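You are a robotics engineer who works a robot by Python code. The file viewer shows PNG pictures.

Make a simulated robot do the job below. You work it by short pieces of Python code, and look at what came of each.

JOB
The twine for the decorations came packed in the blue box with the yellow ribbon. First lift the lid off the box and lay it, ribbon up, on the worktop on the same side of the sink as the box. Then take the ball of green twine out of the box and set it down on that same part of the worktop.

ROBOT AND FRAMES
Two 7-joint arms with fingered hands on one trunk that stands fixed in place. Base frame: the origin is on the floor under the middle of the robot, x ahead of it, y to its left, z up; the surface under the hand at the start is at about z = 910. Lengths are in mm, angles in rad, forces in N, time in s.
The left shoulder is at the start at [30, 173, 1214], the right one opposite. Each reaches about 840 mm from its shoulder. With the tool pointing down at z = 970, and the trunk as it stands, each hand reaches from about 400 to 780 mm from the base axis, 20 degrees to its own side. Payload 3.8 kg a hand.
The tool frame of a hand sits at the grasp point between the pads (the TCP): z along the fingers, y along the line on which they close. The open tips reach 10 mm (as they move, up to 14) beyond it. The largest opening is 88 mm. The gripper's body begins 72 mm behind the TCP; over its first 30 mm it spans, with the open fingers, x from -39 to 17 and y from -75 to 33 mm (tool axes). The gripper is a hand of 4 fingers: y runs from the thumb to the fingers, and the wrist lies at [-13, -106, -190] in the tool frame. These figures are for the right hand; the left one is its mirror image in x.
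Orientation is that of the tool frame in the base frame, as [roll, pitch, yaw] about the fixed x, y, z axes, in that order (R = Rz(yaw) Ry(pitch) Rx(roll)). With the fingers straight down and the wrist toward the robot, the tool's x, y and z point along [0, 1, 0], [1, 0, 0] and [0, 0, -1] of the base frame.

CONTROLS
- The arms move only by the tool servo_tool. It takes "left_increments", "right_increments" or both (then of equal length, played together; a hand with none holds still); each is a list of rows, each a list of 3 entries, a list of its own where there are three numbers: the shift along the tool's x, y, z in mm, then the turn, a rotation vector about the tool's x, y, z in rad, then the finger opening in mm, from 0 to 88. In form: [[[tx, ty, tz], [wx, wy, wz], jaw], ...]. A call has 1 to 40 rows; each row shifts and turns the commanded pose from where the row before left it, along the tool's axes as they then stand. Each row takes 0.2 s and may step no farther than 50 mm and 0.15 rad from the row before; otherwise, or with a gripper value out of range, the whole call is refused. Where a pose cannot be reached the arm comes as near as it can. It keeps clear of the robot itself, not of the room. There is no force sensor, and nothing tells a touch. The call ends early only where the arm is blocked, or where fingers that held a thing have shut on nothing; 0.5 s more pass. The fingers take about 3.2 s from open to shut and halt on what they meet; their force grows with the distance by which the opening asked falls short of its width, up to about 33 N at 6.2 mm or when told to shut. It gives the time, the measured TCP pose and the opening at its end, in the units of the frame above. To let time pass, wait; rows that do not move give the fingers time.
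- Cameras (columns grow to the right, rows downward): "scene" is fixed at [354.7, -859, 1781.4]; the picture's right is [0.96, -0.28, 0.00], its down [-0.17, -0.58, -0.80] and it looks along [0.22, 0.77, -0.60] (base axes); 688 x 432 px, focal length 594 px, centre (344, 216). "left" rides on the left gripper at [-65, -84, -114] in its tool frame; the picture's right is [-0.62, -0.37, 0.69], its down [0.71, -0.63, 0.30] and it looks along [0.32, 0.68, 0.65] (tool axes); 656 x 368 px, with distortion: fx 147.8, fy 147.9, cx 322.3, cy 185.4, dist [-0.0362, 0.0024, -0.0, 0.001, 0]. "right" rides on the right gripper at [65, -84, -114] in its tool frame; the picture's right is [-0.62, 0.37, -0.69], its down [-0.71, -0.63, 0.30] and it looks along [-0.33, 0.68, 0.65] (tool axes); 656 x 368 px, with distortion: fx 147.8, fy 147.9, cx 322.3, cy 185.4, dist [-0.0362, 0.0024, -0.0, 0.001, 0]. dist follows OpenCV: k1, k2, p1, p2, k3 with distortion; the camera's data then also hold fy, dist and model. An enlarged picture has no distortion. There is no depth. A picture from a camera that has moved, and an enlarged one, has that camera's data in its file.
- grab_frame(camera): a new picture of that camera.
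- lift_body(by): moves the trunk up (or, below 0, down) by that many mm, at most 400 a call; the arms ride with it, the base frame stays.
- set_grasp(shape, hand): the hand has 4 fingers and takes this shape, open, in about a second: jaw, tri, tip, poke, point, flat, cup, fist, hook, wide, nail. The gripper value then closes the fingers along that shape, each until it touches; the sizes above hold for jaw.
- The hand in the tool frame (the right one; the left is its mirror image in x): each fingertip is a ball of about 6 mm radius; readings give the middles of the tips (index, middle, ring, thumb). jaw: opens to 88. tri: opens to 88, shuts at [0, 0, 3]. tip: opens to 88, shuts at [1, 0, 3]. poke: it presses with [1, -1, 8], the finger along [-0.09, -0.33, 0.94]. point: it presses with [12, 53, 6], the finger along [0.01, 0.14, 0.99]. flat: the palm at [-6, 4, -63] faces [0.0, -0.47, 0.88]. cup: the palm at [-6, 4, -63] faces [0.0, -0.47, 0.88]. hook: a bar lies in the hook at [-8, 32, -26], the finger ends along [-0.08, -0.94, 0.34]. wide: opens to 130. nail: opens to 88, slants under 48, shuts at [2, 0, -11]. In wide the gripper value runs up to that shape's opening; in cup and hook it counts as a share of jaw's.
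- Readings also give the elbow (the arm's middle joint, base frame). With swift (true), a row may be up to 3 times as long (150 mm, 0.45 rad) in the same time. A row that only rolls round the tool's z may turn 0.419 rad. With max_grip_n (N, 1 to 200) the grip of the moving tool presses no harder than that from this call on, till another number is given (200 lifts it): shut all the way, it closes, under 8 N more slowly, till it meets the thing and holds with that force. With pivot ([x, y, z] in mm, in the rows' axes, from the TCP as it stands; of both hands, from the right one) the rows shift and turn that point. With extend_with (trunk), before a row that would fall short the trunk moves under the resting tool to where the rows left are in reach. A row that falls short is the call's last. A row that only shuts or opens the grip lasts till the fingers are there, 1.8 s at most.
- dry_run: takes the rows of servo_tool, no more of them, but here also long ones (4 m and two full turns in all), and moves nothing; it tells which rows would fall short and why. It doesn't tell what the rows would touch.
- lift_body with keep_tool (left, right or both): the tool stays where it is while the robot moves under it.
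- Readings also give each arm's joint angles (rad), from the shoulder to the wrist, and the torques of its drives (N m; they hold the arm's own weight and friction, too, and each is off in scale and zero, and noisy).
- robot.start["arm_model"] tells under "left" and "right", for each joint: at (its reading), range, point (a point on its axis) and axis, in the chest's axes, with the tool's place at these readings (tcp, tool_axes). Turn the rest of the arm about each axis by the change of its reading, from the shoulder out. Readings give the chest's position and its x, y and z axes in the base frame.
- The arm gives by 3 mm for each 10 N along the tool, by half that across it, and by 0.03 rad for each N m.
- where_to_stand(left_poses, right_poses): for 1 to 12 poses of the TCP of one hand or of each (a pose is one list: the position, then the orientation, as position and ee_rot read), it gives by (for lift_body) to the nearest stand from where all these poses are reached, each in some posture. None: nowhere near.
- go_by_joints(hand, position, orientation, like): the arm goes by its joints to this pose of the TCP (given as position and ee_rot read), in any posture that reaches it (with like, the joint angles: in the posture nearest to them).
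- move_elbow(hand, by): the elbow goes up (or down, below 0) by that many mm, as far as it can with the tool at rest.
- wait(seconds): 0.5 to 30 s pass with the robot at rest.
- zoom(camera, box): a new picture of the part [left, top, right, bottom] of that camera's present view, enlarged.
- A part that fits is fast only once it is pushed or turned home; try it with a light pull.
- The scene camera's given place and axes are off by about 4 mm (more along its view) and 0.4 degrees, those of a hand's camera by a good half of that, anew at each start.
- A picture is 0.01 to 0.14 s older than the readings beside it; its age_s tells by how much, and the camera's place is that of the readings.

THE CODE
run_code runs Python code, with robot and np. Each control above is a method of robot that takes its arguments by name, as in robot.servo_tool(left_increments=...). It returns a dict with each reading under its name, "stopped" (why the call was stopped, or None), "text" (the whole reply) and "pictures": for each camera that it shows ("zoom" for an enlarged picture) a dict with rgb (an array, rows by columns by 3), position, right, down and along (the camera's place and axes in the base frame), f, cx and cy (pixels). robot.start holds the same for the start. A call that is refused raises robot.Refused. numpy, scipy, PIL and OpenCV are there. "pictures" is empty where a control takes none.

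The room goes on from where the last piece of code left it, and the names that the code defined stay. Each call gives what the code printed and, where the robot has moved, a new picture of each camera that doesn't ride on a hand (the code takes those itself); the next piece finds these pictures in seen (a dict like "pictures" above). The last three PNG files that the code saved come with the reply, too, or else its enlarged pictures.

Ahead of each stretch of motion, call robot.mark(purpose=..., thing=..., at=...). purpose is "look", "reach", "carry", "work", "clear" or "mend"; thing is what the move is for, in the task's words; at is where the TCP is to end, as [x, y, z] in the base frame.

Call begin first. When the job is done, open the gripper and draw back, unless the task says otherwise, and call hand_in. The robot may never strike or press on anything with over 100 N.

Request:
begin()

```text
The code runs in /workdir/runs/start0.
clock: 0.0
left_position: [361.9, 327.6, 1211.1]
left_ee_rot: [-3.141, 0.0, 1.571]
left_grip_width: 87.7
left_shape: jaw
left_fingertips: [[-5.3, 49.2, 1.8], [8.7, 49.4, 3.0], [23.4, 50.0, -0.2], [0.7, -50.0, 1.0]]
left_joint angles: [0.429, -0.243, 0.035, 2.232, -0.033, 0.431, -0.485]
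left_joint torques: [-0.99, -4.71, 2.02, -6.11, 0.08, -0.42, 0.03]
left_elbow: [-8.4, 265.3, 1523.5]
right_position: [593.7, -15.1, 1161.3]
right_ee_rot: [3.14, -0.001, 1.571]
right_grip_width: 87.4
right_shape: jaw
right_fingertips: [[4.0, 48.9, 2.2], [-8.7, 50.0, 3.2], [-22.8, 49.9, 0.3], [-0.2, -49.8, 1.3]]
right_joint angles: [-0.735, 0.754, -0.545, 1.517, -0.353, 0.461, 0.576]
right_joint torques: [-5.29, -9.73, 0.14, -4.32, -0.1, -0.3, -0.02]
right_elbow: [223.9, -105.0, 1466.9]
trunk travel left (down, up): [-221.0, 369.0]
chest position: [0.2, 0.7, 1212.8]
chest axes: [[1.0, -0.0004, -0.0002], [0.0004, 1.0, -0.0001], [0.0002, 0.0001, 1.0]]
at 0 s; pictures: scene
```

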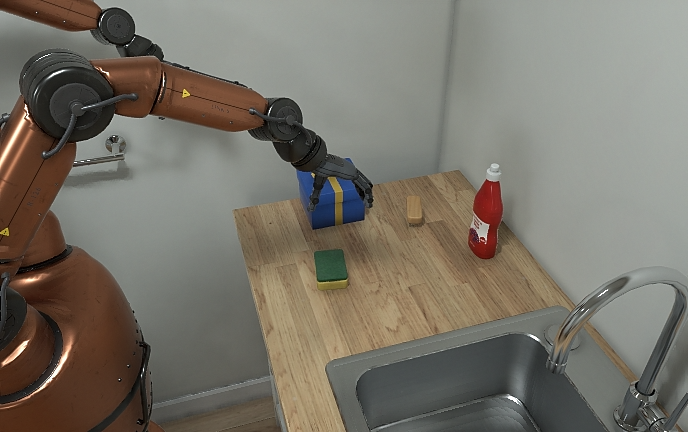

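```python
from PIL import Image
import json
print(robot.start.keys())
print(robot.start['arm_model'])
sc=robot.start['pictures']['scene']
print({k:v for k,v in sc.items() if k!='rgb'})
z=robot.zoom(camera='scene',box=[270,130,410,250])
Image.fromarray(z['pictures']['zoom']['rgb']).save('z.png')
print({k:v for k,v in z['pictures']['zoom'].items() if k!='rgb'})
Z0=z['pictures']['zoom']
r=robot.grab_frame(camera='right'); l=robot.grab_frame(camera='left')
R0=r['pictures']['right'];L0=l['pictures']['left']
print({k:v for k,v in R0.items() if k!='rgb'})
Image.fromarray(R0['rgb']).resize((1312,736),Image.LANCZOS).save('r.png')
Image.fromarray(L0['rgb']).resize((1312,736),Image.LANCZOS).save('l.png')
```

```text
dict_keys(['stopped', 'text', 'clock', 'left_position', 'left_ee_rot', 'left_grip_width', 'left_shape', 'left_fingertips', 'left_joint angles', 'left_joint torques', 'left_elbow', 'right_position', 'right_ee_rot', 'right_grip_width', 'right_shape', 'right_fingertips', 'right_joint angles', 'right_joint torques', 'right_elbow', 'trunk travel left (down, up)', 'chest position', 'chest axes', 'pictures', 'arm_model'])
{'left': {'at': [0.43022, -0.2433, 0.0356, 2.23175, -0.03403, 0.43127, -0.48555], 'range': [[-2.25147, 2.25147], [-1.46608, 2.05949], [-2.56563, 2.56563], [0.03491, 2.56563], [-2.86234, 2.86234], [-2.00713, 2.00713], [-3.00197, 3.00197]], 'point': [[29.8, 119.1, -148.3], [29.7, 173.3, 0.3], [8.5, 196.4, 91.8], [-9.1, 265.5, 308.8], [84.5, 300.2, 289.6], [254.9, 339.6, 187.8], [297.0, 339.6, 131.9]], 'axis': [[-0.0002, 0.3428, 0.9394], [-0.417, 0.8538, -0.3117], [0.2191, -0.2384, -0.9462], [-0.3853, 0.8697, -0.3084], [-0.8422, -0.1948, 0.5028], [-0.3723, 0.8847, -0.2807], [-0.6019, 0.0001, 0.7986]], 'slides': [False, False, False, False, False, False, False],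 'tcp': [360.8, 327.0, -2.0], 'tool_axes': [[0.0004, 1.0, 0.0002], [1.0, -0.0004, 0.0001], [0.0001, 0.0002, -1.0]]}, 'right': {'at': [-0.73566, 0.75346, -0.54524, 1.51582, -0.35308, 0.46094, 0.57648], 'range': [[-2.25147, 2.25147], [-1.46608, 2.05949], [-2.56563, 2.56563], [0.03491, 2.56563], [-2.86234, 2.86234], [-2.00713, 2.00713], [-3.00197, 3.00197]], 'point': [[29.8, -119.3, -148.3], [29.7, -173.6, 0.3], [78.8, -156.0, 81.8], [222.0, -106.9, 252.8], [318.1, -77.9, 237.0], [487.5, -28.9, 137.8], [529.6, -28.9, 81.9]], 'axis': [[0.0002, 0.343, -0.9394], [-0.6711, 0.6965, 0.2542], [0.5071, 0.1811, 0.8427], [-0.2932, 0.9556, -0.0289], [0.8371, 0.242, -0.4906], [-0.4348, 0.8386, -0.3282], [0.6021, -0.0003, -0.7984]], 'slides': [False, False, False, False, False, False, False], 'tcp': [593.5, -16.4, -52.0], 'tool_axes': [[0.0004, 1.0, 0.0], [1.0, -0.0004, 0.0004], [0.0004, 0.0, -1.0]]}}
{'position': array([ 354.7, -859. , 1781.4]), 'right': array([ 0.9604, -0.2787,  0.    ]), 'down': array([-0.1673, -0.5764, -0.7999]), 'along': array([ 0.2229,  0.7682, -0.6002]), 'f': 593.5, 'cx': 344.0, 'cy': 216.0, 'age_s': 0.046}
{'position': array([ 354.7, -859. , 1781.4]), 'right': array([ 0.9604, -0.2787,  0.    ]), 'down': array([-0.1673, -0.5764, -0.7999]), 'along': array([ 0.2229,  0.7682, -0.6002]), 'f': 2136.4, 'cx': 358.4, 'cy': 309.6, 'age_s': 0.046}
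{'position': array([ 510.3,   47.8, 1274.3]), 'right': array([ 0.3673, -0.6206,  0.6927]), 'down': array([-0.6312, -0.7134, -0.3045]), 'along': array([ 0.6831, -0.3254, -0.6537]), 'f': 147.8, 'cx': 322.3, 'cy': 185.4, 'fy': 147.9, 'dist': array([-0.0362,  0.0024, -0.    ,  0.001 ,  0.    ]), 'model': 'radial', 'age_s': 0.032}
at 0 s; pictures: z.png, r.png, l.png
```

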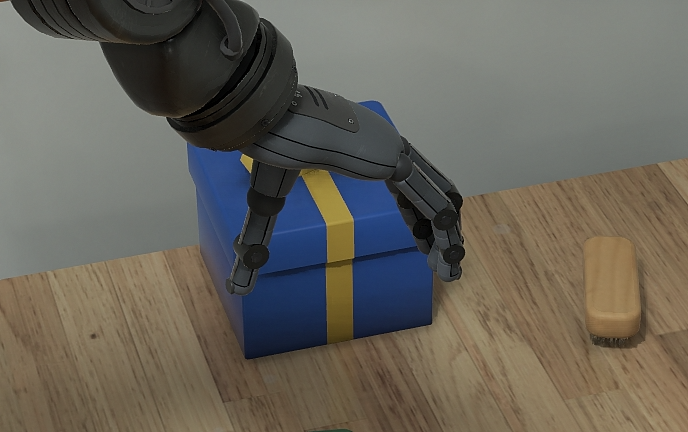

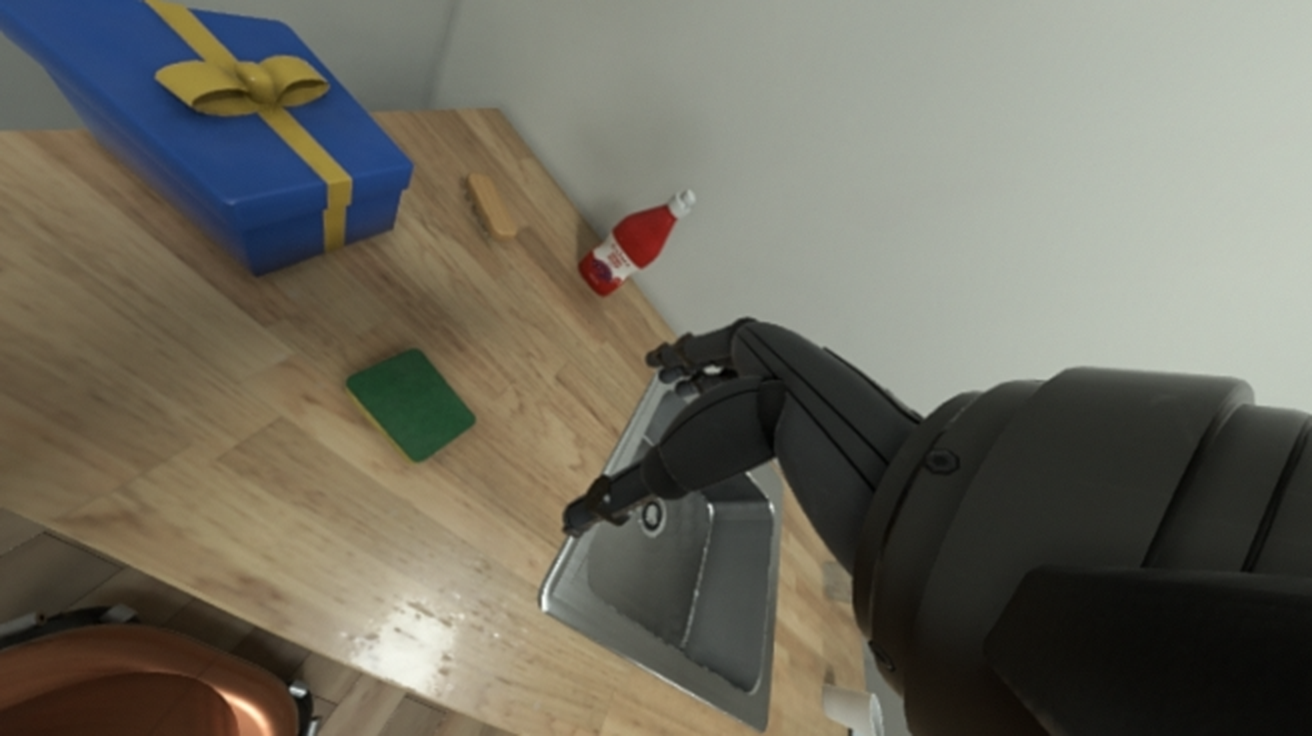

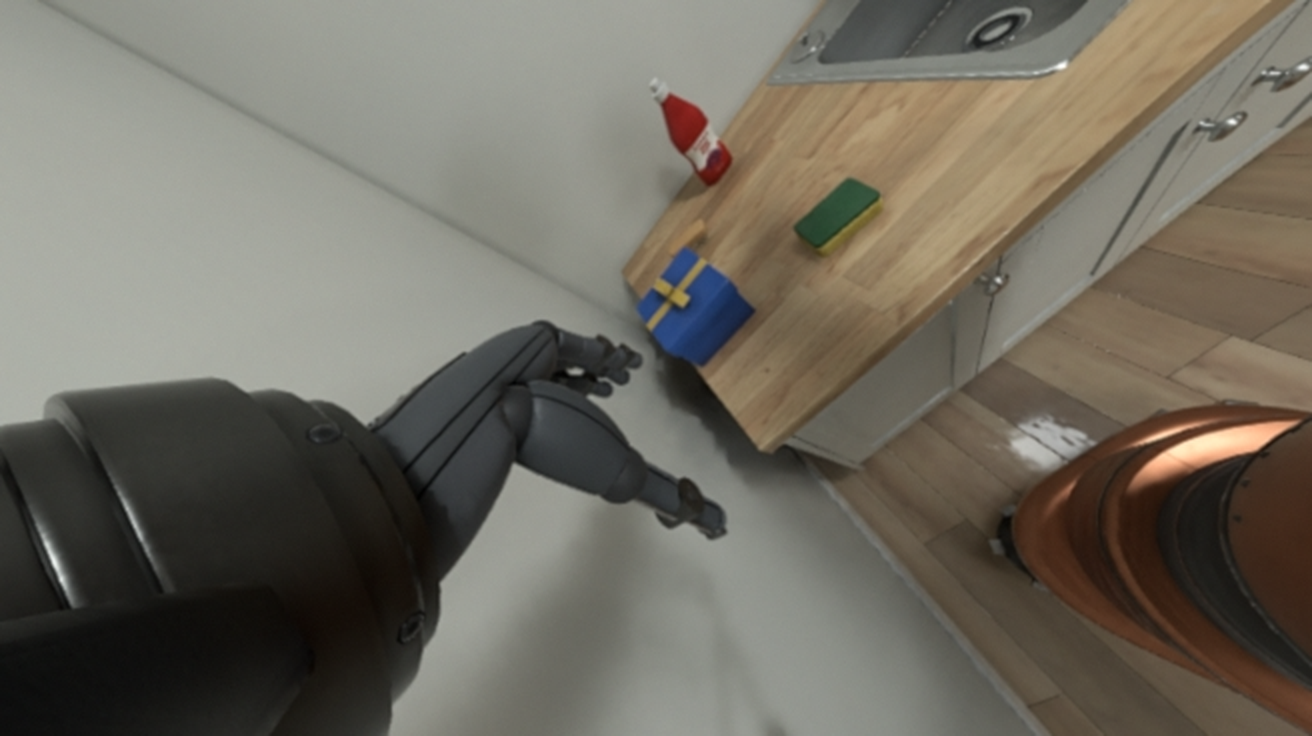

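```python
import cv2
from scipy.spatial.transform import Rotation as Rot
def ray(c,u,v):
    if 'dist' in c and c['dist'] is not None and np.any(c['dist']):
        K=np.array([[c['f'],0,c['cx']],[0,c.get('fy',c['f']),c['cy']],[0,0,1]])
        p=cv2.undistortPointsIter(np.array([[[u,v]]],float),K,np.array(c['dist'],float),None,None,(cv2.TERM_CRITERIA_COUNT|cv2.TERM_CRITERIA_EPS,200,1e-10))[0,0]
    else: p=[(u-c['cx'])/c['f'],(v-c['cy'])/c.get('fy',c['f'])]
    d=np.array(c['along'])+p[0]*np.array(c['right'])+p[1]*np.array(c['down'])
    return np.array(c['position'],float),d/np.linalg.norm(d)
def onz(c,u,v,z):
    o,d=ray(c,u,v); return o+d*(z-o[2])/d[2]
def tri(*obs):
    A=np.zeros((3,3));b=np.zeros(3);rs=[]
    for c,u,v in obs:
        o,d=ray(c,u,v);M=np.eye(3)-np.outer(d,d);A+=M;b+=M@o;rs.append((o,M))
    p=np.linalg.solve(A,b)
    return p.round(1),[round(float(np.linalg.norm(M@(p-o))),1) for o,M in rs]
def proj(c,P):
    q=np.array(P,float)-c['position'];x=q@c['right']/(q@c['along']);y=q@c['down']/(q@c['along'])
    if 'dist' in c and c['dist'] is not None:
        k1,k2,p1,p2,k3=c['dist'];r2=x*x+y*y;s=1+k1*r2+k2*r2*r2+k3*r2**3
        x,y=x*s+2*p1*x*y+p2*(r2+2*x*x),y*s+p1*(r2+2*y*y)+2*p2*x*y
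    return np.array([c['cx']+c['f']*x,c['cy']+c.get('fy',c['f'])*y])
def zm(cam,box,name=None,s=1):
    z=robot.zoom(camera=cam,box=box)['pictures']['zoom']
    if name:
        im=Image.fromarray(z['rgb']); im.resize((int(im.width*s),int(im.height*s)),Image.LANCZOS).save(name)
    return z
def info(c): print({k:v for k,v in c.items() if k!='rgb'},c['rgb'].shape)
ZR=zm('right',[40,0,220,145],'zr.png',2); info(ZR)
ZL=zm('left',[305,115,390,190],'zl.png',2); info(ZL)
ZS=zm('scene',[285,145,385,235],'zs.png',2); info(ZS)
```

```text
{'position': array([ 510.3,   47.8, 1274.3]), 'right': array([ 0.3673, -0.6206,  0.6927]), 'down': array([-0.6312, -0.7134, -0.3045]), 'along': array([ 0.6831, -0.3254, -0.6537]), 'f': 316.3, 'cx': 792.6, 'cy': 461.2, 'age_s': 0.032} (373, 656, 3)
{'position': array([ 279.6,  262.3, 1323.8]), 'right': array([-0.3693, -0.6196, -0.6926]), 'down': array([-0.6292,  0.7153, -0.3043]), 'along': array([ 0.684 ,  0.3234, -0.6539]), 'f': 724.8, 'cx': 202.5, 'cy': 350.3, 'age_s': 0.05} (373, 656, 3)
{'position': array([ 354.7, -859. , 1781.4]), 'right': array([ 0.9604, -0.2787,  0.    ]), 'down': array([-0.1673, -0.5764, -0.7999]), 'along': array([ 0.2229,  0.7682, -0.6002]), 'f': 2848.6, 'cx': 387.2, 'cy': 340.8, 'age_s': 0.046} (432, 688, 3)
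at 0 s; pictures: zr.png, zl.png, zs.png
```

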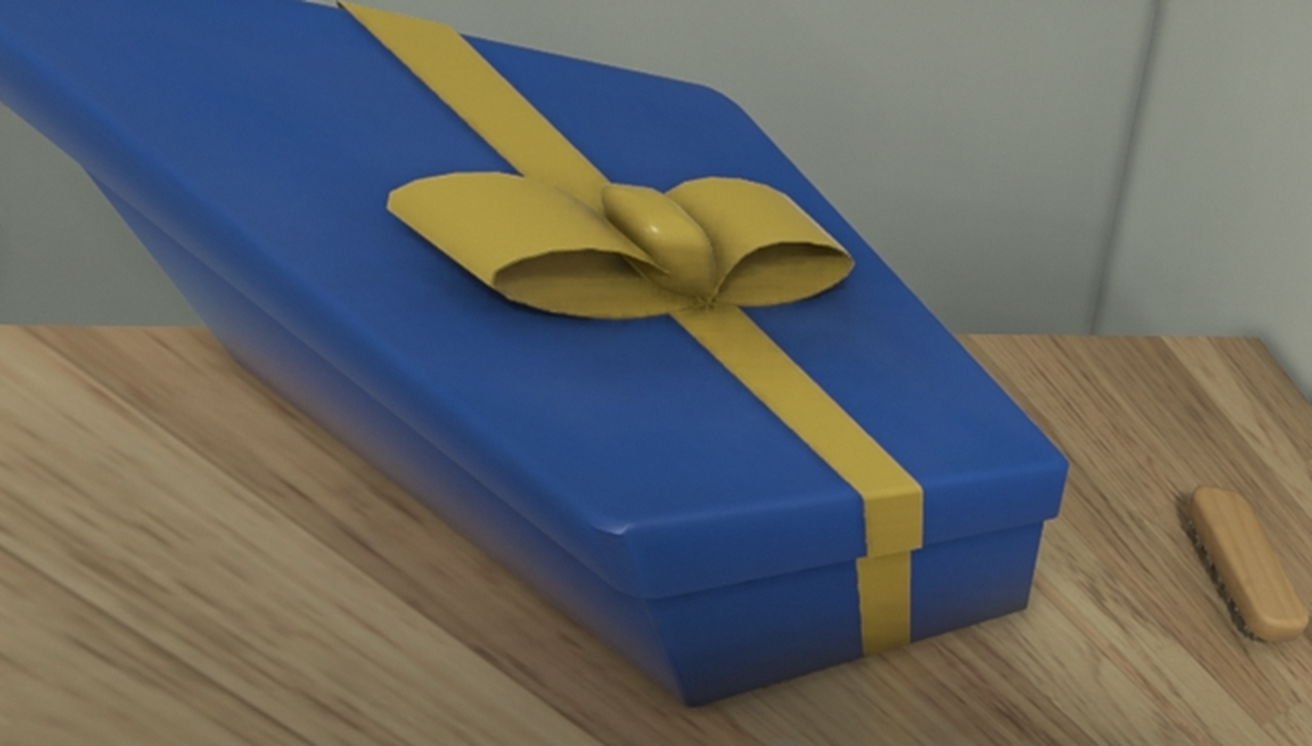

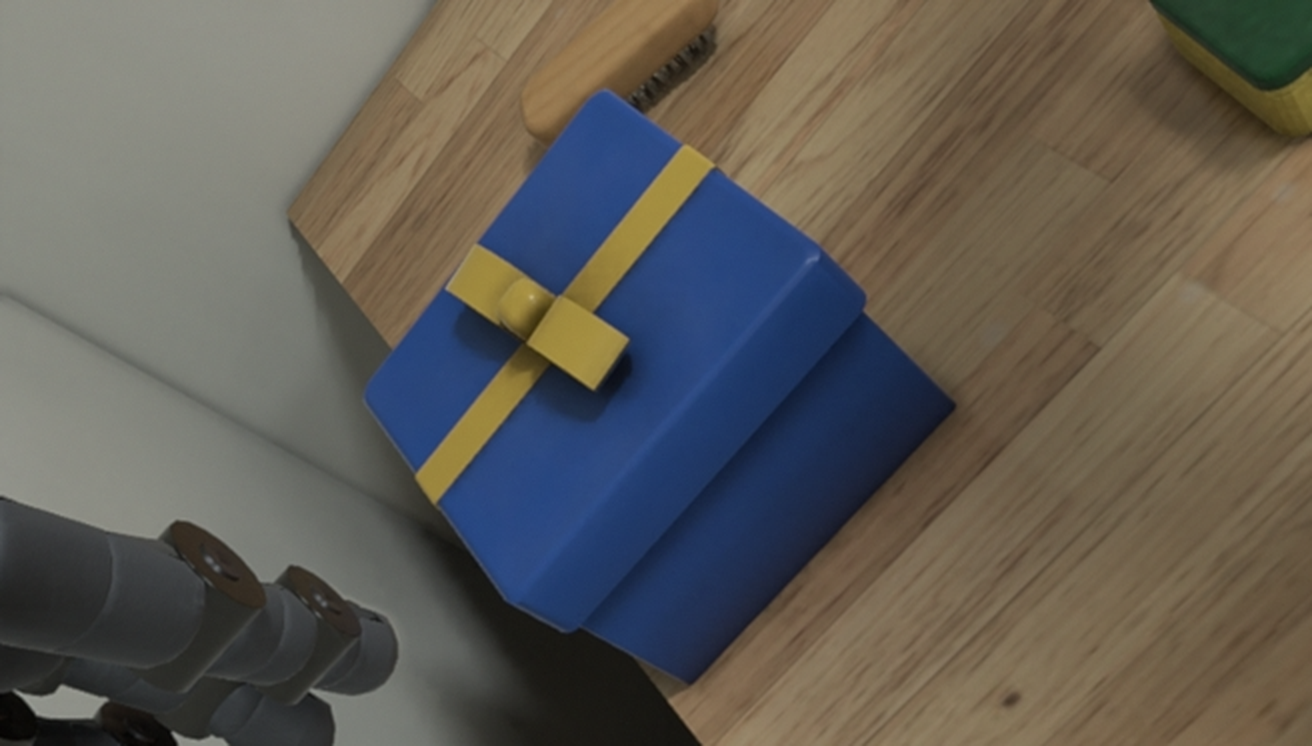

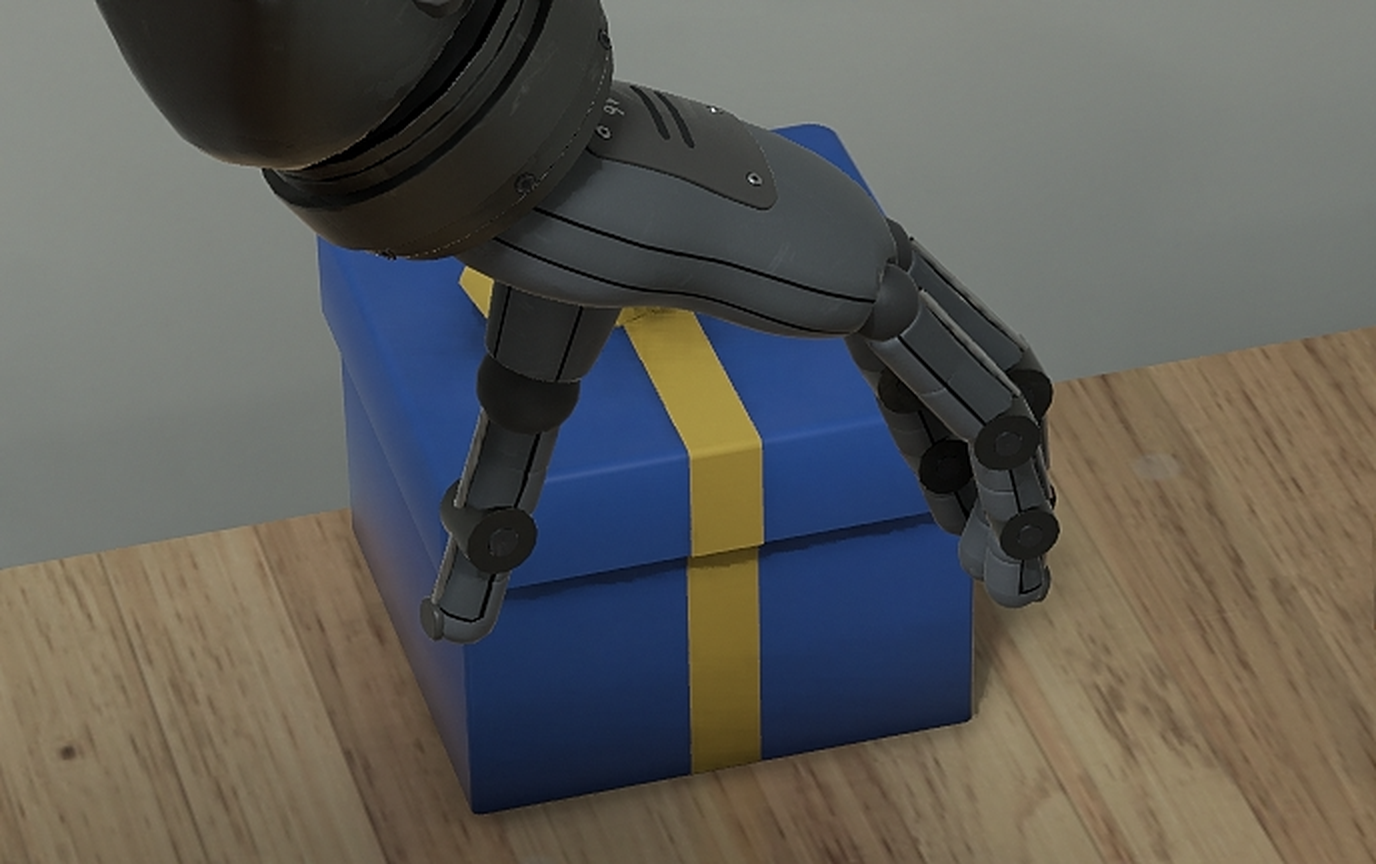

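```python
def o(c,u,v,s=2): return (c,u/s,v/s)
print('bottom near-left',tri(o(ZR,690,706),o(ZL,957,405),o(ZS,477,814)))
print('bottom near-right',tri(o(ZR,1028,608),o(ZS,971,719)))
print('bottom far-left',tri(o(ZR,232,355),o(ZL,690,685),o(ZS,353,530)))
for c,u,v in [o(ZR,690,706),o(ZL,957,405),o(ZS,477,814),o(ZR,1028,608),o(ZS,971,719),o(ZL,690,685),o(ZS,353,530)]: print(onz(c,u,v,910).round(1))
print('ribbon near top L',tri(o(ZR,862,494),o(ZL,714,166),o(ZS,689,451)))
print('ribbon near top R',tri(o(ZR,921,487),o(ZL,686,145),o(ZS,761,440)))
print('ribbon lid low L',tri(o(ZR,868,557),o(ZS,693,557)))
print('ribbon lid low R',tri(o(ZR,922,548),o(ZS,764,543)))
print('ribbon bottom L',tri(o(ZR,864,657),o(ZS,692,773)))
print('ribbon bottom R',tri(o(ZR,910,643),o(ZS,762,760)))
print('ribbon far L',tri(o(ZR,338,3),o(ZL,436,504)))
print('ribbon far R',tri(o(ZR,455,27),o(ZL,415,476)))
print('lid near-left',tri(o(ZR,620,530),o(ZL,815,256)))
print('lid near-right',tri(o(ZR,1066,461),o(ZL,603,89)))
print('lid far-right',tri(o(ZR,718,88),o(ZL,364,396),o(ZS,826,124)))
print('bow left tip far',tri(o(ZR,389,200),o(ZL,595,390)))
print('bow left tip near',tri(o(ZR,494,280),o(ZL,629,341)))
print('bow right tip near',tri(o(ZR,853,260),o(ZL,479,244)))
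print('knot',tri(o(ZR,660,238),o(ZL,527,308)))
print('knot wood',tri(o(ZS,67,751),o(ZL,1011,699)))
for n,p in dict(cFL=(234,210),cFR=(459,170),cNL=(283,428),sinkFL=(327,361),sinkFR=(565,306),sp1=(319,290),sp2=(349,287),brush1=(409,226),brush2=(423,225),bottle=(483,255)).items(): print(n,onz(sc,*p,910).round())
for n,p in dict(sp1=(314,252),sp2=(342,249),sp3=(348,278),sp4=(317,282),br=(407,197),br2=(420,196)).items(): print(n,onz(sc,*p,940).round())
```

```text
bottom near-left (array([599.1, 234.3, 909. ]), [3.6, 4.8, 7.5])
bottom near-right (array([727.8, 235.9, 906.5]), [4.5, 4.5])
bottom far-left (array([597.8, 362.9, 910.5]), [4.8, 5.1, 9.5])
[600.6 237.6 910. ]
[604.5 234.1 910. ]
[592.5 224.4 910. ]
[730.8 236.3 910. ]
[721.6 227.3 910. ]
[604.7 364.3 910. ]
[590.  351.4 910. ]
ribbon near top L (array([ 653.1,  228.8, 1011.7]), [3.4, 3.7, 7.2])
ribbon near top R (array([ 670.8,  228.5, 1011.6]), [3.3, 3.7, 7.0])
ribbon lid low L (array([655.1, 233.6, 973.4]), [5.1, 5.1])
ribbon lid low R (array([671.9, 231. , 976.1]), [4.8, 4.8])
ribbon bottom L (array([655.9, 240.1, 900.4]), [4.5, 4.5])
ribbon bottom R (array([674. , 239.2, 901.8]), [4.6, 4.6])
ribbon far L (array([ 655.1,  367.4, 1014.1]), [0.2, 0.2])
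ribbon far R (array([ 674.6,  367.9, 1013.6]), [0.0, 0.0])
lid near-left (array([ 599.7,  232.7, 1010.1]), [0.2, 0.2])
lid near-right (array([ 729.2,  230.9, 1014. ]), [0.2, 0.2])
lid far-right (array([ 726.7,  364.1, 1011.7]), [3.7, 3.4, 7.0])
bow left tip far (array([ 618.3,  301.8, 1026.3]), [1.0, 1.0])
bow left tip near (array([ 621.3,  284.5, 1025.5]), [0.7, 0.7])
bow right tip near (array([ 709.9,  295.3, 1027.8]), [0.2, 0.2])
knot (array([ 663.8,  298. , 1028.5]), [1.2, 1.2])
knot wood (array([506.6, 288.4, 906.7]), [6.8, 6.8])
cFL [423. 356. 910.]
cFR [1038.  370.  910.]
cNL [ 418. -278.  910.]
sinkFL [ 524. -163.  910.]
sinkFR [1025. -162.  910.]
sp1 [556.  23. 910.]
sp2 [619.  14. 910.]
brush1 [817. 175. 910.]
brush2 [850. 169. 910.]
bottle [938.  29. 910.]
sp1 [568. 110. 940.]
sp2 [629. 103. 940.]
sp3 [615.  10. 940.]
sp4 [551.  16. 940.]
br [838. 250. 940.]
br2 [871. 245. 940.]
at 0 s; pictures: none, as the robot has not moved
```

```python
BR=zm('right',[72,20,170,65],'br.png',2); info(BR)
BL=zm('left',[320,135,352,160],'bl.png',2); info(BL)
WL=zm('left',[300,20,560,240],'wl.png',2); info(WL)
print('wall',onz(sc,200,421,0).round(), onz(sc,268,398,0).round())
```

```text
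{'position': array([ 510.3,   47.8, 1274.3]), 'right': array([ 0.3673, -0.6206,  0.6927]), 'down': array([-0.6312, -0.7134, -0.3045]), 'along': array([ 0.6831, -0.3254, -0.6537]), 'f': 772.5, 'cx': 1508.2, 'cy': 1018.7, 'age_s': 0.032} (373, 656, 3)
{'position': array([ 279.6,  262.3, 1323.8]), 'right': array([-0.3693, -0.6196, -0.6926]), 'down': array([-0.6292,  0.7153, -0.3043]), 'along': array([ 0.684 ,  0.3234, -0.6539]), 'f': 2014.5, 'cx': 140.7, 'cy': 704.1, 'age_s': 0.05} (373, 656, 3)
{'position': array([ 279.6,  262.3, 1323.8]), 'right': array([-0.3693, -0.6196, -0.6926]), 'down': array([-0.6292,  0.7153, -0.3043]), 'along': array([ 0.684 ,  0.3234, -0.6539]), 'f': 223.3, 'cx': 143.2, 'cy': 282.4, 'age_s': 0.05} (373, 656, 3)
wall [217. 435.   0.] [457. 462.   0.]
at 0 s; pictures: br.png, bl.png, wl.png
```

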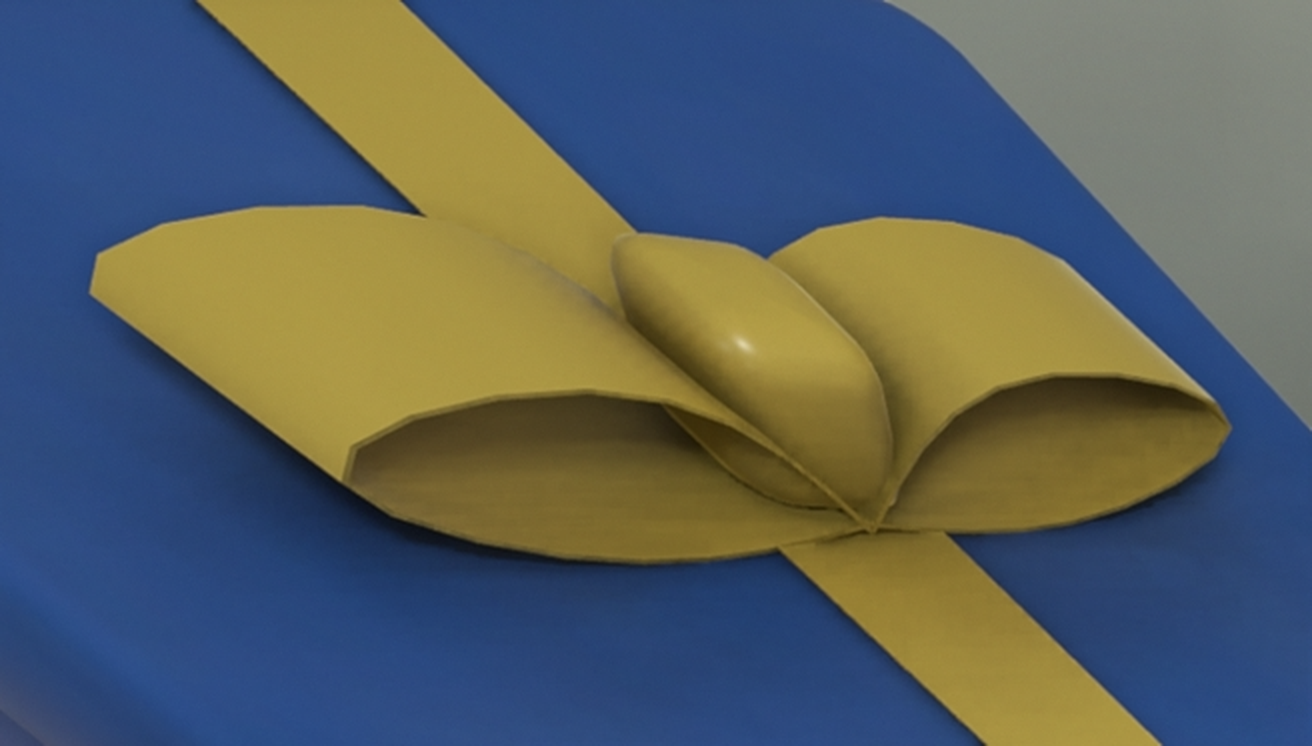

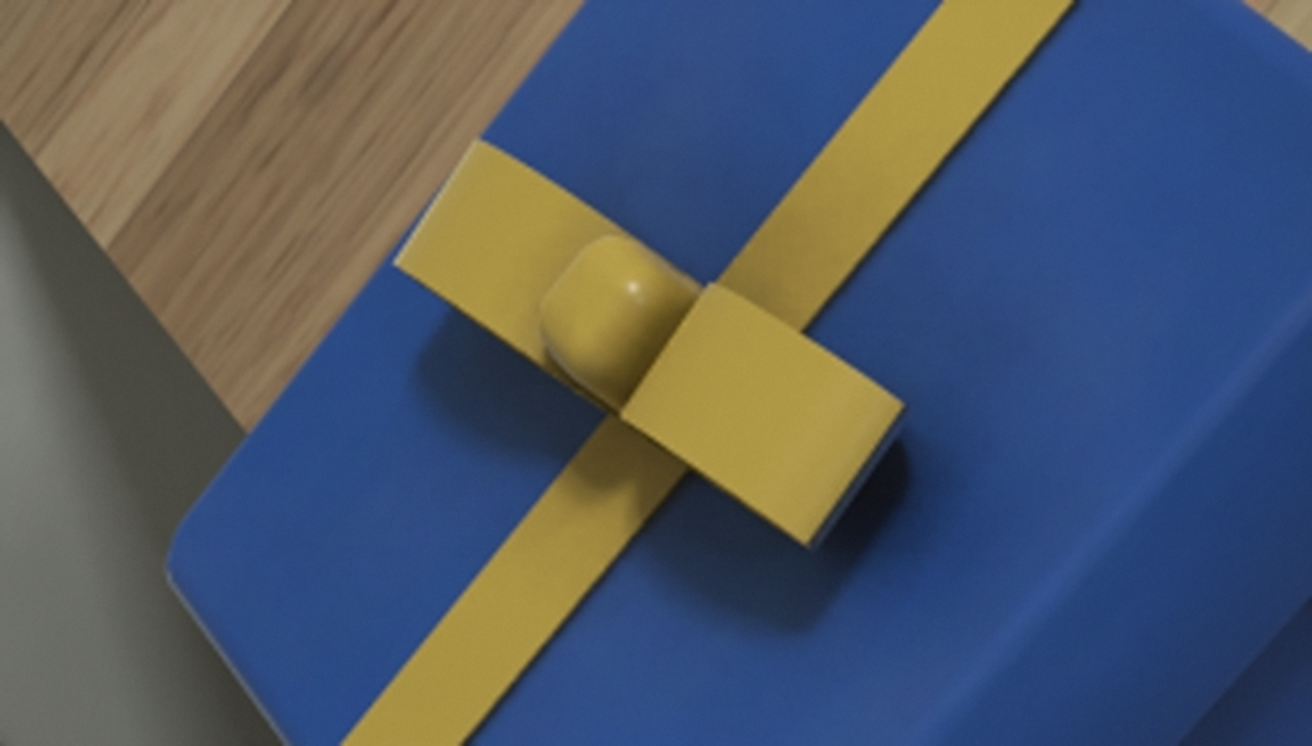

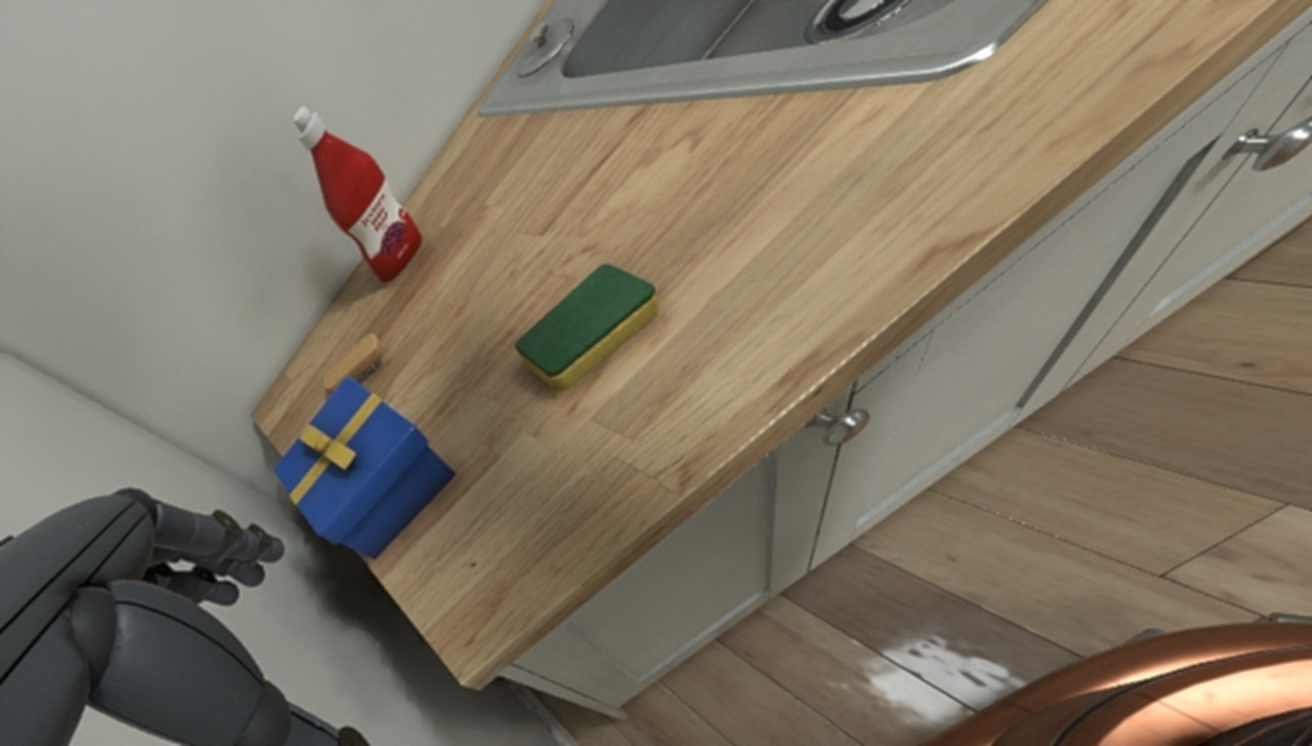

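```python
print('L far',tri(o(BR,93,275),o(BL,809,547)))
print('L near',tri(o(BR,347,465),o(BL,904,405)))
print('R near',tri(o(BR,1215,400),o(BL,478,139)))
print('R far',tri(o(BR,1060,258),o(BL,395,262)))
print('root near',onz(BR,873/2,530/2,1013.5))
def ony(c,u,v,y):
    o_,d=ray(c,u,v); return (o_+d*(y-o_[1])/d[1]).round(1)
def onx(c,u,v,x):
    o_,d=ray(c,u,v); return (o_+d*(x-o_[0])/d[0]).round(1)
y0=onz(BR,873/2,530/2,1013.5)[1]
for p in [(343,482),(352,445),(412,417),(500,397),(585,391),(665,403),(730,425),(790,460),(950,415),(1000,387),(1100,374),(1170,385),(1215,402),(1230,428)]: print(p,ony(BR,p[0]/2,p[1]/2,y0))
print('knot outline on x=665')
for p in [(620,234),(590,242),(545,295),(541,330),(560,368),(600,400),(660,258),(700,285)]: print(p,onx(BL,p[0]/2,p[1]/2,665))
for n,p in dict(cFL=(459,682),cFR=(252,412),edge=(1000,243),sink1=(478,116),sink2=(930,81),sp1=(560,390),sp2=(658,316)).items(): print(n,onz(WL,p[0]/2,p[1]/2,910).round())
for n,p in dict(sp1=(514,346),sp2=(606,262),sp3=(657,288),sp4=(552,377),br=(376,335),br2=(326,388)).items(): print(n,onz(WL,p[0]/2,p[1]/2,940).round())
print('room corner',onx(WL,5/2,352/2,1048),onx(WL,200/2,452/2,1048),onx(sc,440,168,1040),onx(sc,458,0,1040))
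```

```text
L far (array([ 618.2,  301.9, 1026.1]), [0.9, 0.9])
L near (array([ 620.9,  284.2, 1026.2]), [0.7, 0.7])
R near (array([ 708.9,  296. , 1029.6]), [0.1, 0.1])
R far (array([ 706.2,  313.5, 1030. ]), [0.2, 0.2])
root near [ 666.54577436  291.57806093 1013.5       ]
(343, 482) [ 623.8  291.6 1017.4]
(352, 445) [ 625.6  291.6 1021.6]
(412, 417) [ 630.8  291.6 1025. ]
(500, 397) [ 637.9  291.6 1027.9]
(585, 391) [ 644.6  291.6 1029.2]
(665, 403) [ 650.8  291.6 1028.4]
(730, 425) [ 655.8  291.6 1026.2]
(790, 460) [ 660.3  291.6 1022.3]
(950, 415) [ 676.5  291.6 1029.2]
(1000, 387) [ 682.   291.6 1033.3]
(1100, 374) [ 692.7  291.6 1036. ]
(1170, 385) [ 700.3  291.6 1035.4]
(1215, 402) [ 705.4  291.6 1033.5]
(1230, 428) [ 707.   291.6 1030.1]
knot outline on x=665
(620, 234) [ 665.   291.3 1036.5]
(590, 242) [ 665.   294.  1039.1]
(545, 295) [ 665.   301.7 1039.4]
(541, 330) [ 665.   305.1 1036.8]
(560, 368) [ 665.   307.3 1031.2]
(600, 400) [ 665.   307.6 1023.7]
(660, 258) [ 665.   290.6 1029.9]
(700, 285) [ 665.   290.3 1022.9]
cFL [435. 375. 910.]
cFR [1053.  368.  910.]
edge [427. -55. 910.]
sink1 [1022. -162.  910.]
sink2 [ 540. -158.  910.]
sp1 [583. 117. 910.]
sp2 [563.  32. 910.]
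sp1 [639. 109. 940.]
sp2 [624.  16. 940.]
sp3 [563.  28. 940.]
sp4 [578. 121. 940.]
br [843. 160. 940.]
br2 [861. 253. 940.]
room corner [1048.   497.9 1278. ] [1048.   483.   951.5] [1040.   487.4  844.7] [1040.   493.9 1329.1]
at 0 s; pictures: none, as the robot has not moved
```

```python
from scipy.spatial.transform import Slerp
from scipy.interpolate import PchipInterpolator, CubicSpline
state=dict(robot.start)
def upd(r):
    state.update({k:v for k,v in r.items() if k!='pictures'}); return r
def pose(h='left'):
    return np.array(state[h+'_position'],float),Rot.from_euler('xyz',state[h+'_ee_rot'])
Rdown=Rot.from_matrix(np.array([[0,1,0],[1,0,0],[0,0,-1]]).T)
def ori(yaw,lean=0,tilt=0):
    return Rot.from_euler('z',yaw,degrees=True)*Rdown*Rot.from_euler('y',lean,degrees=True)*Rot.from_euler('x',tilt,degrees=True)
def rows_from(poses,h='left',start=None):
    p,R=start or pose(h); rows=[]
    for q,S,j in poses:
        rows.append([R.inv().apply(np.array(q)-p).tolist(),(R.inv()*S).as_rotvec().tolist(),float(j)]); p,R=np.array(q,float),S
    return rows
def path(wps,j0,h='left',start=None):
    # wps: (pos,Rot,jaw,nrows); smooth curve through them, easing in and out
    p,R=start or pose(h)
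    t=np.r_[0,np.cumsum([w[3] for w in wps])]
    Y=np.array([np.r_[p,0,j0]]+[np.r_[w[0],i+1,w[2]] for i,w in enumerate(wps)])
    rv=np.array([[0,0,0]]+[(w[1]*R.inv()).as_rotvec() for w in wps])
    Y=np.c_[Y,rv]
    f=PchipInterpolator(np.r_[-1,t,t[-1]+1],np.vstack([Y[0],Y,Y[-1]]))
    out=[]
    for k in range(1,t[-1]+1):
        y=f(k); out.append((y[:3],Rot.from_rotvec(y[5:8])*R,round(float(y[4]),2)))
    return out
def chk(rows): print(len(rows),'max step',round(max(np.linalg.norm(r[0]) for r in rows),1),round(max(np.linalg.norm(r[1]) for r in rows),3))
def show(r,h='left'):
    for k in ['stopped','clock',h+'_position',h+'_ee_rot',h+'_grip_width',h+'_fingertips',h+'_joint angles',h+'_joint torques',h+'_elbow','chest position']: print(k,r.get(k))
for lean in (0,-10,-15,-20):
    G=ori(97.6,lean); print(lean,G.as_matrix().T.round(2).tolist(), (np.array([664,299,1031])+G.apply([13,-106,-190])).round())
    rows=rows_from(path([([640,296,1120],G,44,18),([664,299,1031],G,44,6)],88)); chk(rows)
    print(robot.dry_run(left_increments=rows)['text'])
```

```text
0 [[-0.99, -0.13, -0.0], [-0.13, 0.99, 0.0], [0.0, 0.0, -1.0]] [ 665.  192. 1221.]
24 max step 22.7 0.141
left hand would fall short: row 21, 23 (row 21: the arm is stretched; short by 23.0 mm and 0.0 rad; no clear posture reaches the last pose from here; it does with the tool turned by [0.07, -0.524, 0.0] rad about the base axes; with extend_with the robot looks for a place from which the rows are in reach)
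left fingertips at the last pose, as now bent (base frame): [[662.0, 348.0, 1029.0], [648.0, 347.0, 1028.0], [634.0, 345.0, 1031.0], [670.0, 249.0, 1030.0]]
-10 [[-0.98, -0.13, -0.17], [-0.13, 0.99, -0.0], [0.17, 0.02, -0.98]] [ 633.  188. 1216.]
24 max step 22.7 0.142
every row is in reach
left fingertips at the last pose, as now bent (base frame): [[662.0, 348.0, 1031.0], [648.0, 347.0, 1027.0], [634.0, 345.0, 1028.0], [670.0, 249.0, 1031.0]]
-15 [[-0.96, -0.13, -0.26], [-0.13, 0.99, -0.0], [0.26, 0.03, -0.97]] [ 617.  186. 1211.]
24 max step 22.7 0.143
every row is in reach
left fingertips at the last pose, as now bent (base frame): [[662.0, 348.0, 1031.0], [649.0, 347.0, 1026.0], [635.0, 345.0, 1025.0], [670.0, 249.0, 1030.0]]
-20 [[-0.93, -0.12, -0.34], [-0.13, 0.99, -0.0], [0.34, 0.05, -0.94]] [ 601.  184. 1205.]
24 max step 22.7 0.144
every row is in reach
left fingertips at the last pose, as now bent (base frame): [[662.0, 348.0, 1031.0], [649.0, 347.0, 1025.0], [635.0, 345.0, 1023.0], [670.0, 249.0, 1030.0]]
at 0 s; pictures: scene
```

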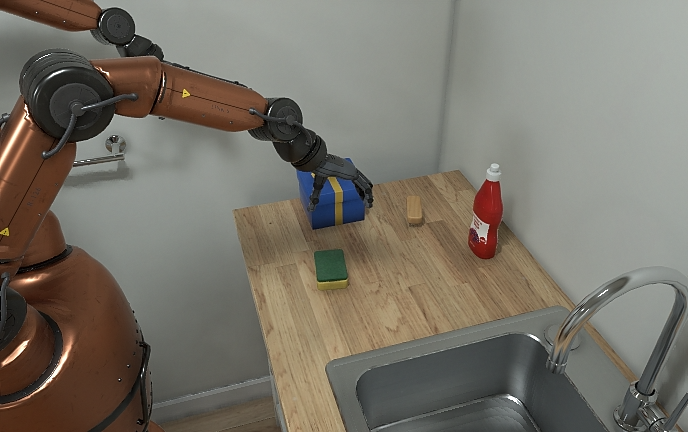

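```python
G=ori(97.6,-14)
pre=[664,299,1060]
rows=rows_from(path([([600,303,1135],ori(82,-12),52,12),(pre,G,44,6)],88)); chk(rows)
if max(np.linalg.norm(r[1]) for r in rows)>0.149:
    rows=rows_from(path([([600,303,1135],ori(78,-11.5),52,13),(pre,G,44,6)],88)); chk(rows)
d=robot.dry_run(left_increments=rows)['text'];print(d)
if 'every row' in d:
    robot.mark(purpose='reach',thing='lid of the blue box (its yellow bow)',at=[665,299,1030])
    r=upd(robot.servo_tool(left_increments=rows)); show(r)
    A1=zm('right',[60,0,200,90],'a1.png',2)
    L1=robot.grab_frame(camera='left')['pictures']['left']
    Image.fromarray(L1['rgb']).resize((1312,736),Image.LANCZOS).save('l.png')
    A2=zm('left',[280,150,400,260],'a2.png',2)
```

```text
18 max step 28.2 0.166
19 max step 25.9 0.143
every row is in reach
left fingertips at the last pose, as now bent (base frame): [[662.0, 348.0, 1060.0], [649.0, 347.0, 1055.0], [635.0, 345.0, 1055.0], [670.0, 249.0, 1059.0]]
stopped None
clock 4.3
left_position [664.8, 297.9, 1059.9]
left_ee_rot [-3.137, 0.243, -3.012]
left_grip_width 44.6
left_fingertips [[-5.0, 27.9, 3.9], [8.5, 27.9, 3.7], [23.1, 27.5, -0.3], [0.2, -28.8, 1.3]]
left_joint angles [0.194, 1.133, 0.476, 0.89, -1.499, 1.436, 2.239]
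left_joint torques [-6.31, -17.14, 3.16, -3.99, -0.55, -0.01, 0.06]
left_elbow [335.8, 252.9, 1300.6]
chest position [0.2, 0.7, 1212.6]
at 4 s; pictures: scene, a1.png, l.png, a2.png
```

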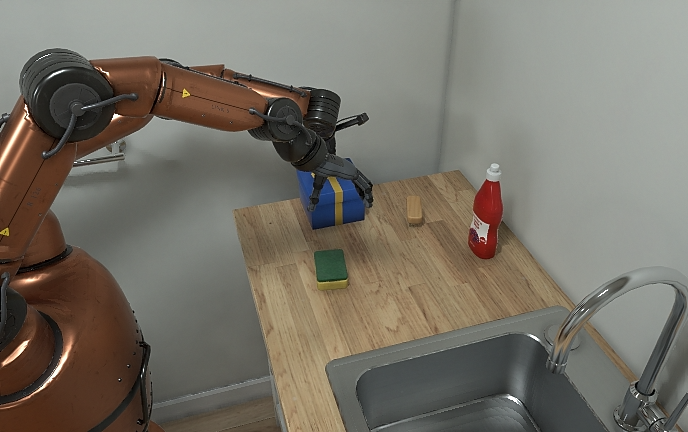

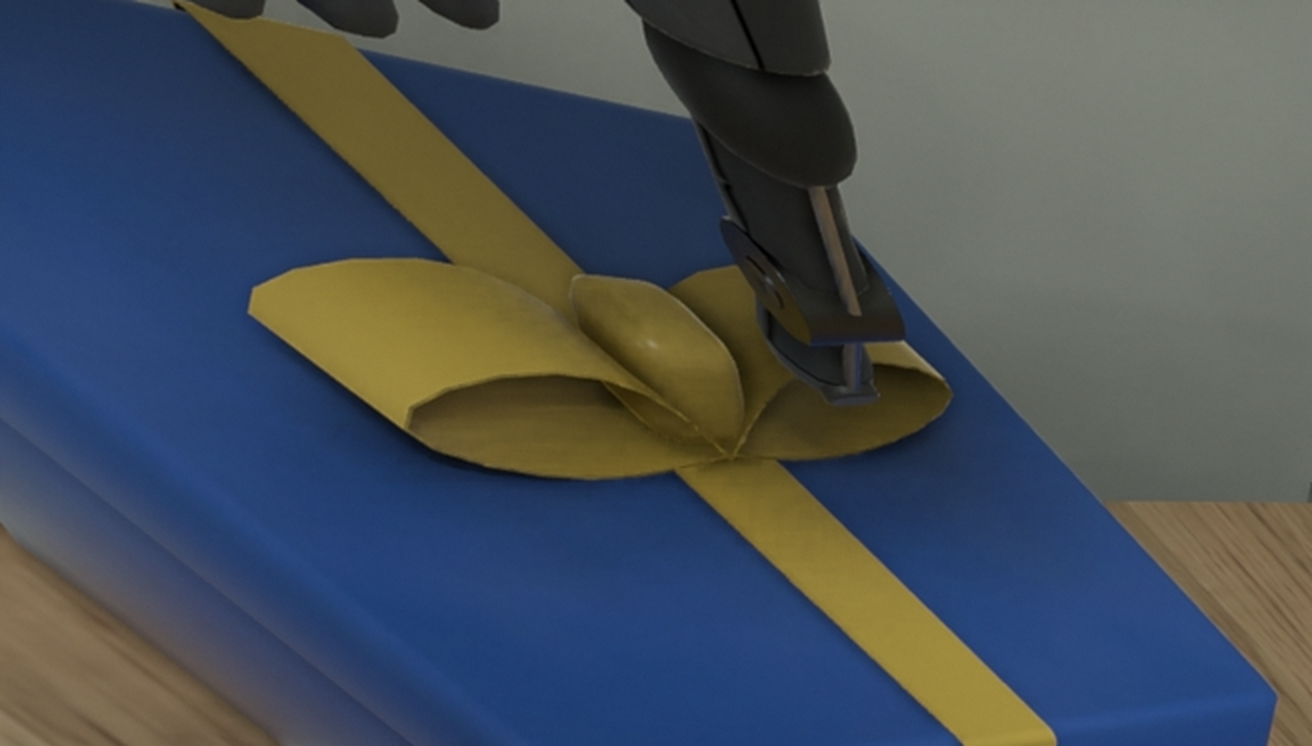

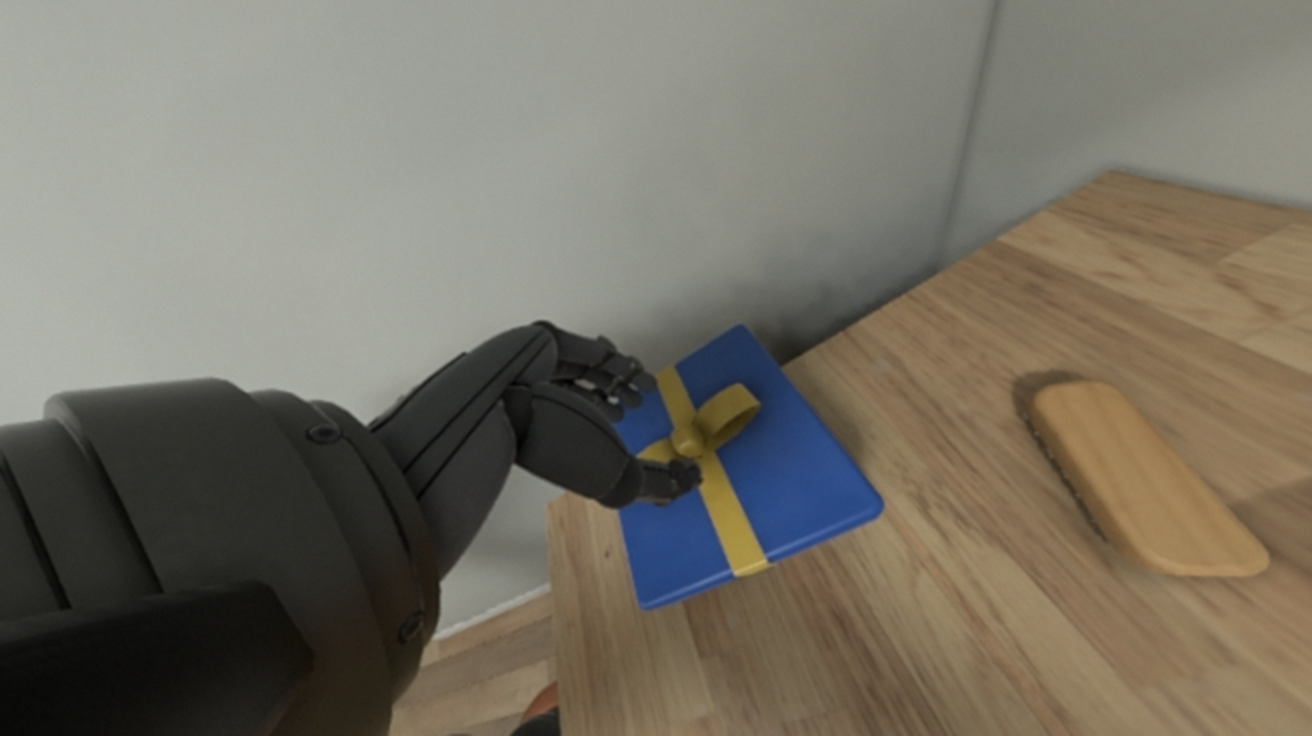

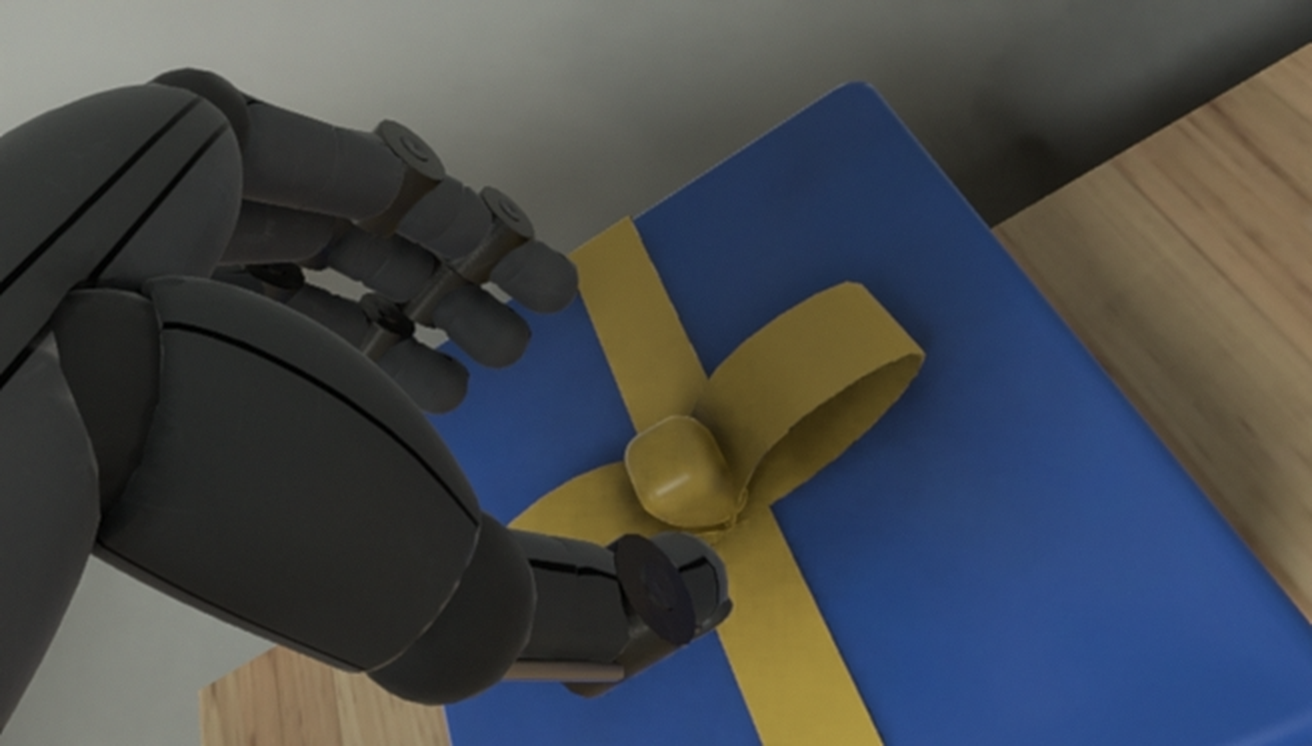

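```python
print('R near',tri(o(BR,1215,400),o(BL,478,139),o(A2,915,352)))
print('R far',tri(o(BR,1060,258),o(BL,395,262),o(A2,850,282)))
print('ribbon far R',tri(o(ZR,455,27),o(ZL,415,476),o(A2,629,216)))
print('ribbon near R',tri(o(ZR,921,487),o(ZL,686,145),o(L1,767,562)))
print('knot',tri(o(BR,755,372),o(BL,622,322),o(A2,682,474)))
print('root near',tri(o(BR,873,530),o(A2,733,530)))
p,R=pose()
tips=p+R.apply(state['left_fingertips']);print(tips.round(1))
for t in tips: print((proj(A2,t)*2).round(),(proj(A1,t)*2).round())
```

```text
R near (array([ 711.7,  296.7, 1027.6]), [1.7, 0.6, 1.3])
R far (array([ 709. ,  314.4, 1027.8]), [1.8, 0.6, 1.3])
ribbon far R (array([ 675.6,  368.4, 1012.6]), [0.8, 0.2, 0.7])
ribbon near R (array([ 675.2,  229.9, 1012.2]), [1.4, 0.5, 1.0])
knot (array([ 666. ,  299.1, 1025.6]), [2.1, 1.6, 1.2])
root near (array([ 667.6,  291.4, 1012.2]), [1.2, 1.2])
[[ 667.   326.3 1057.2]
 [ 653.9  324.6 1054.1]
 [ 639.   322.3 1054.5]
 [ 668.6  269.3 1058.7]]
[549. 284.] [455.  -5.]
[501. 336.] [352.   2.]
[437. 387.] [210. -19.]
[668. 580.] [823. 353.]
at 4 s; pictures: none, as the robot has not moved
```

```python
g=[666.3,299.8,1028.5]
rows=rows_from(path([(g,G,40,4)],44))+[[[0,0,0],[0,0,0],0]]
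robot.mark(purpose='reach',thing='lid of the blue box (its yellow bow)',at=g)
r=upd(robot.servo_tool(left_increments=rows,max_grip_n=18)); show(r)
A1=zm('right',[60,0,200,90],'a1.png',2)
A2=zm('left',[280,150,400,260],'a2.png',2)
```

```text
stopped None
clock 7.5
left_position [665.4, 299.4, 1029.2]
left_ee_rot [3.139, 0.248, -3.006]
left_grip_width 9.7
left_fingertips [[-9.0, 8.3, 3.2], [9.4, 10.4, 3.3], [23.9, 6.2, 0.2], [-0.3, -12.7, 2.2]]
left_joint angles [0.216, 1.194, 0.492, 0.878, -1.552, 1.415, 2.279]
left_joint torques [-6.91, -17.21, 3.34, -4.58, -0.41, 0.11, -0.03]
left_elbow [334.9, 251.1, 1280.8]
chest position [1.2, 0.0, 1214.5]
at 7 s; pictures: scene, a1.png, a2.png
```

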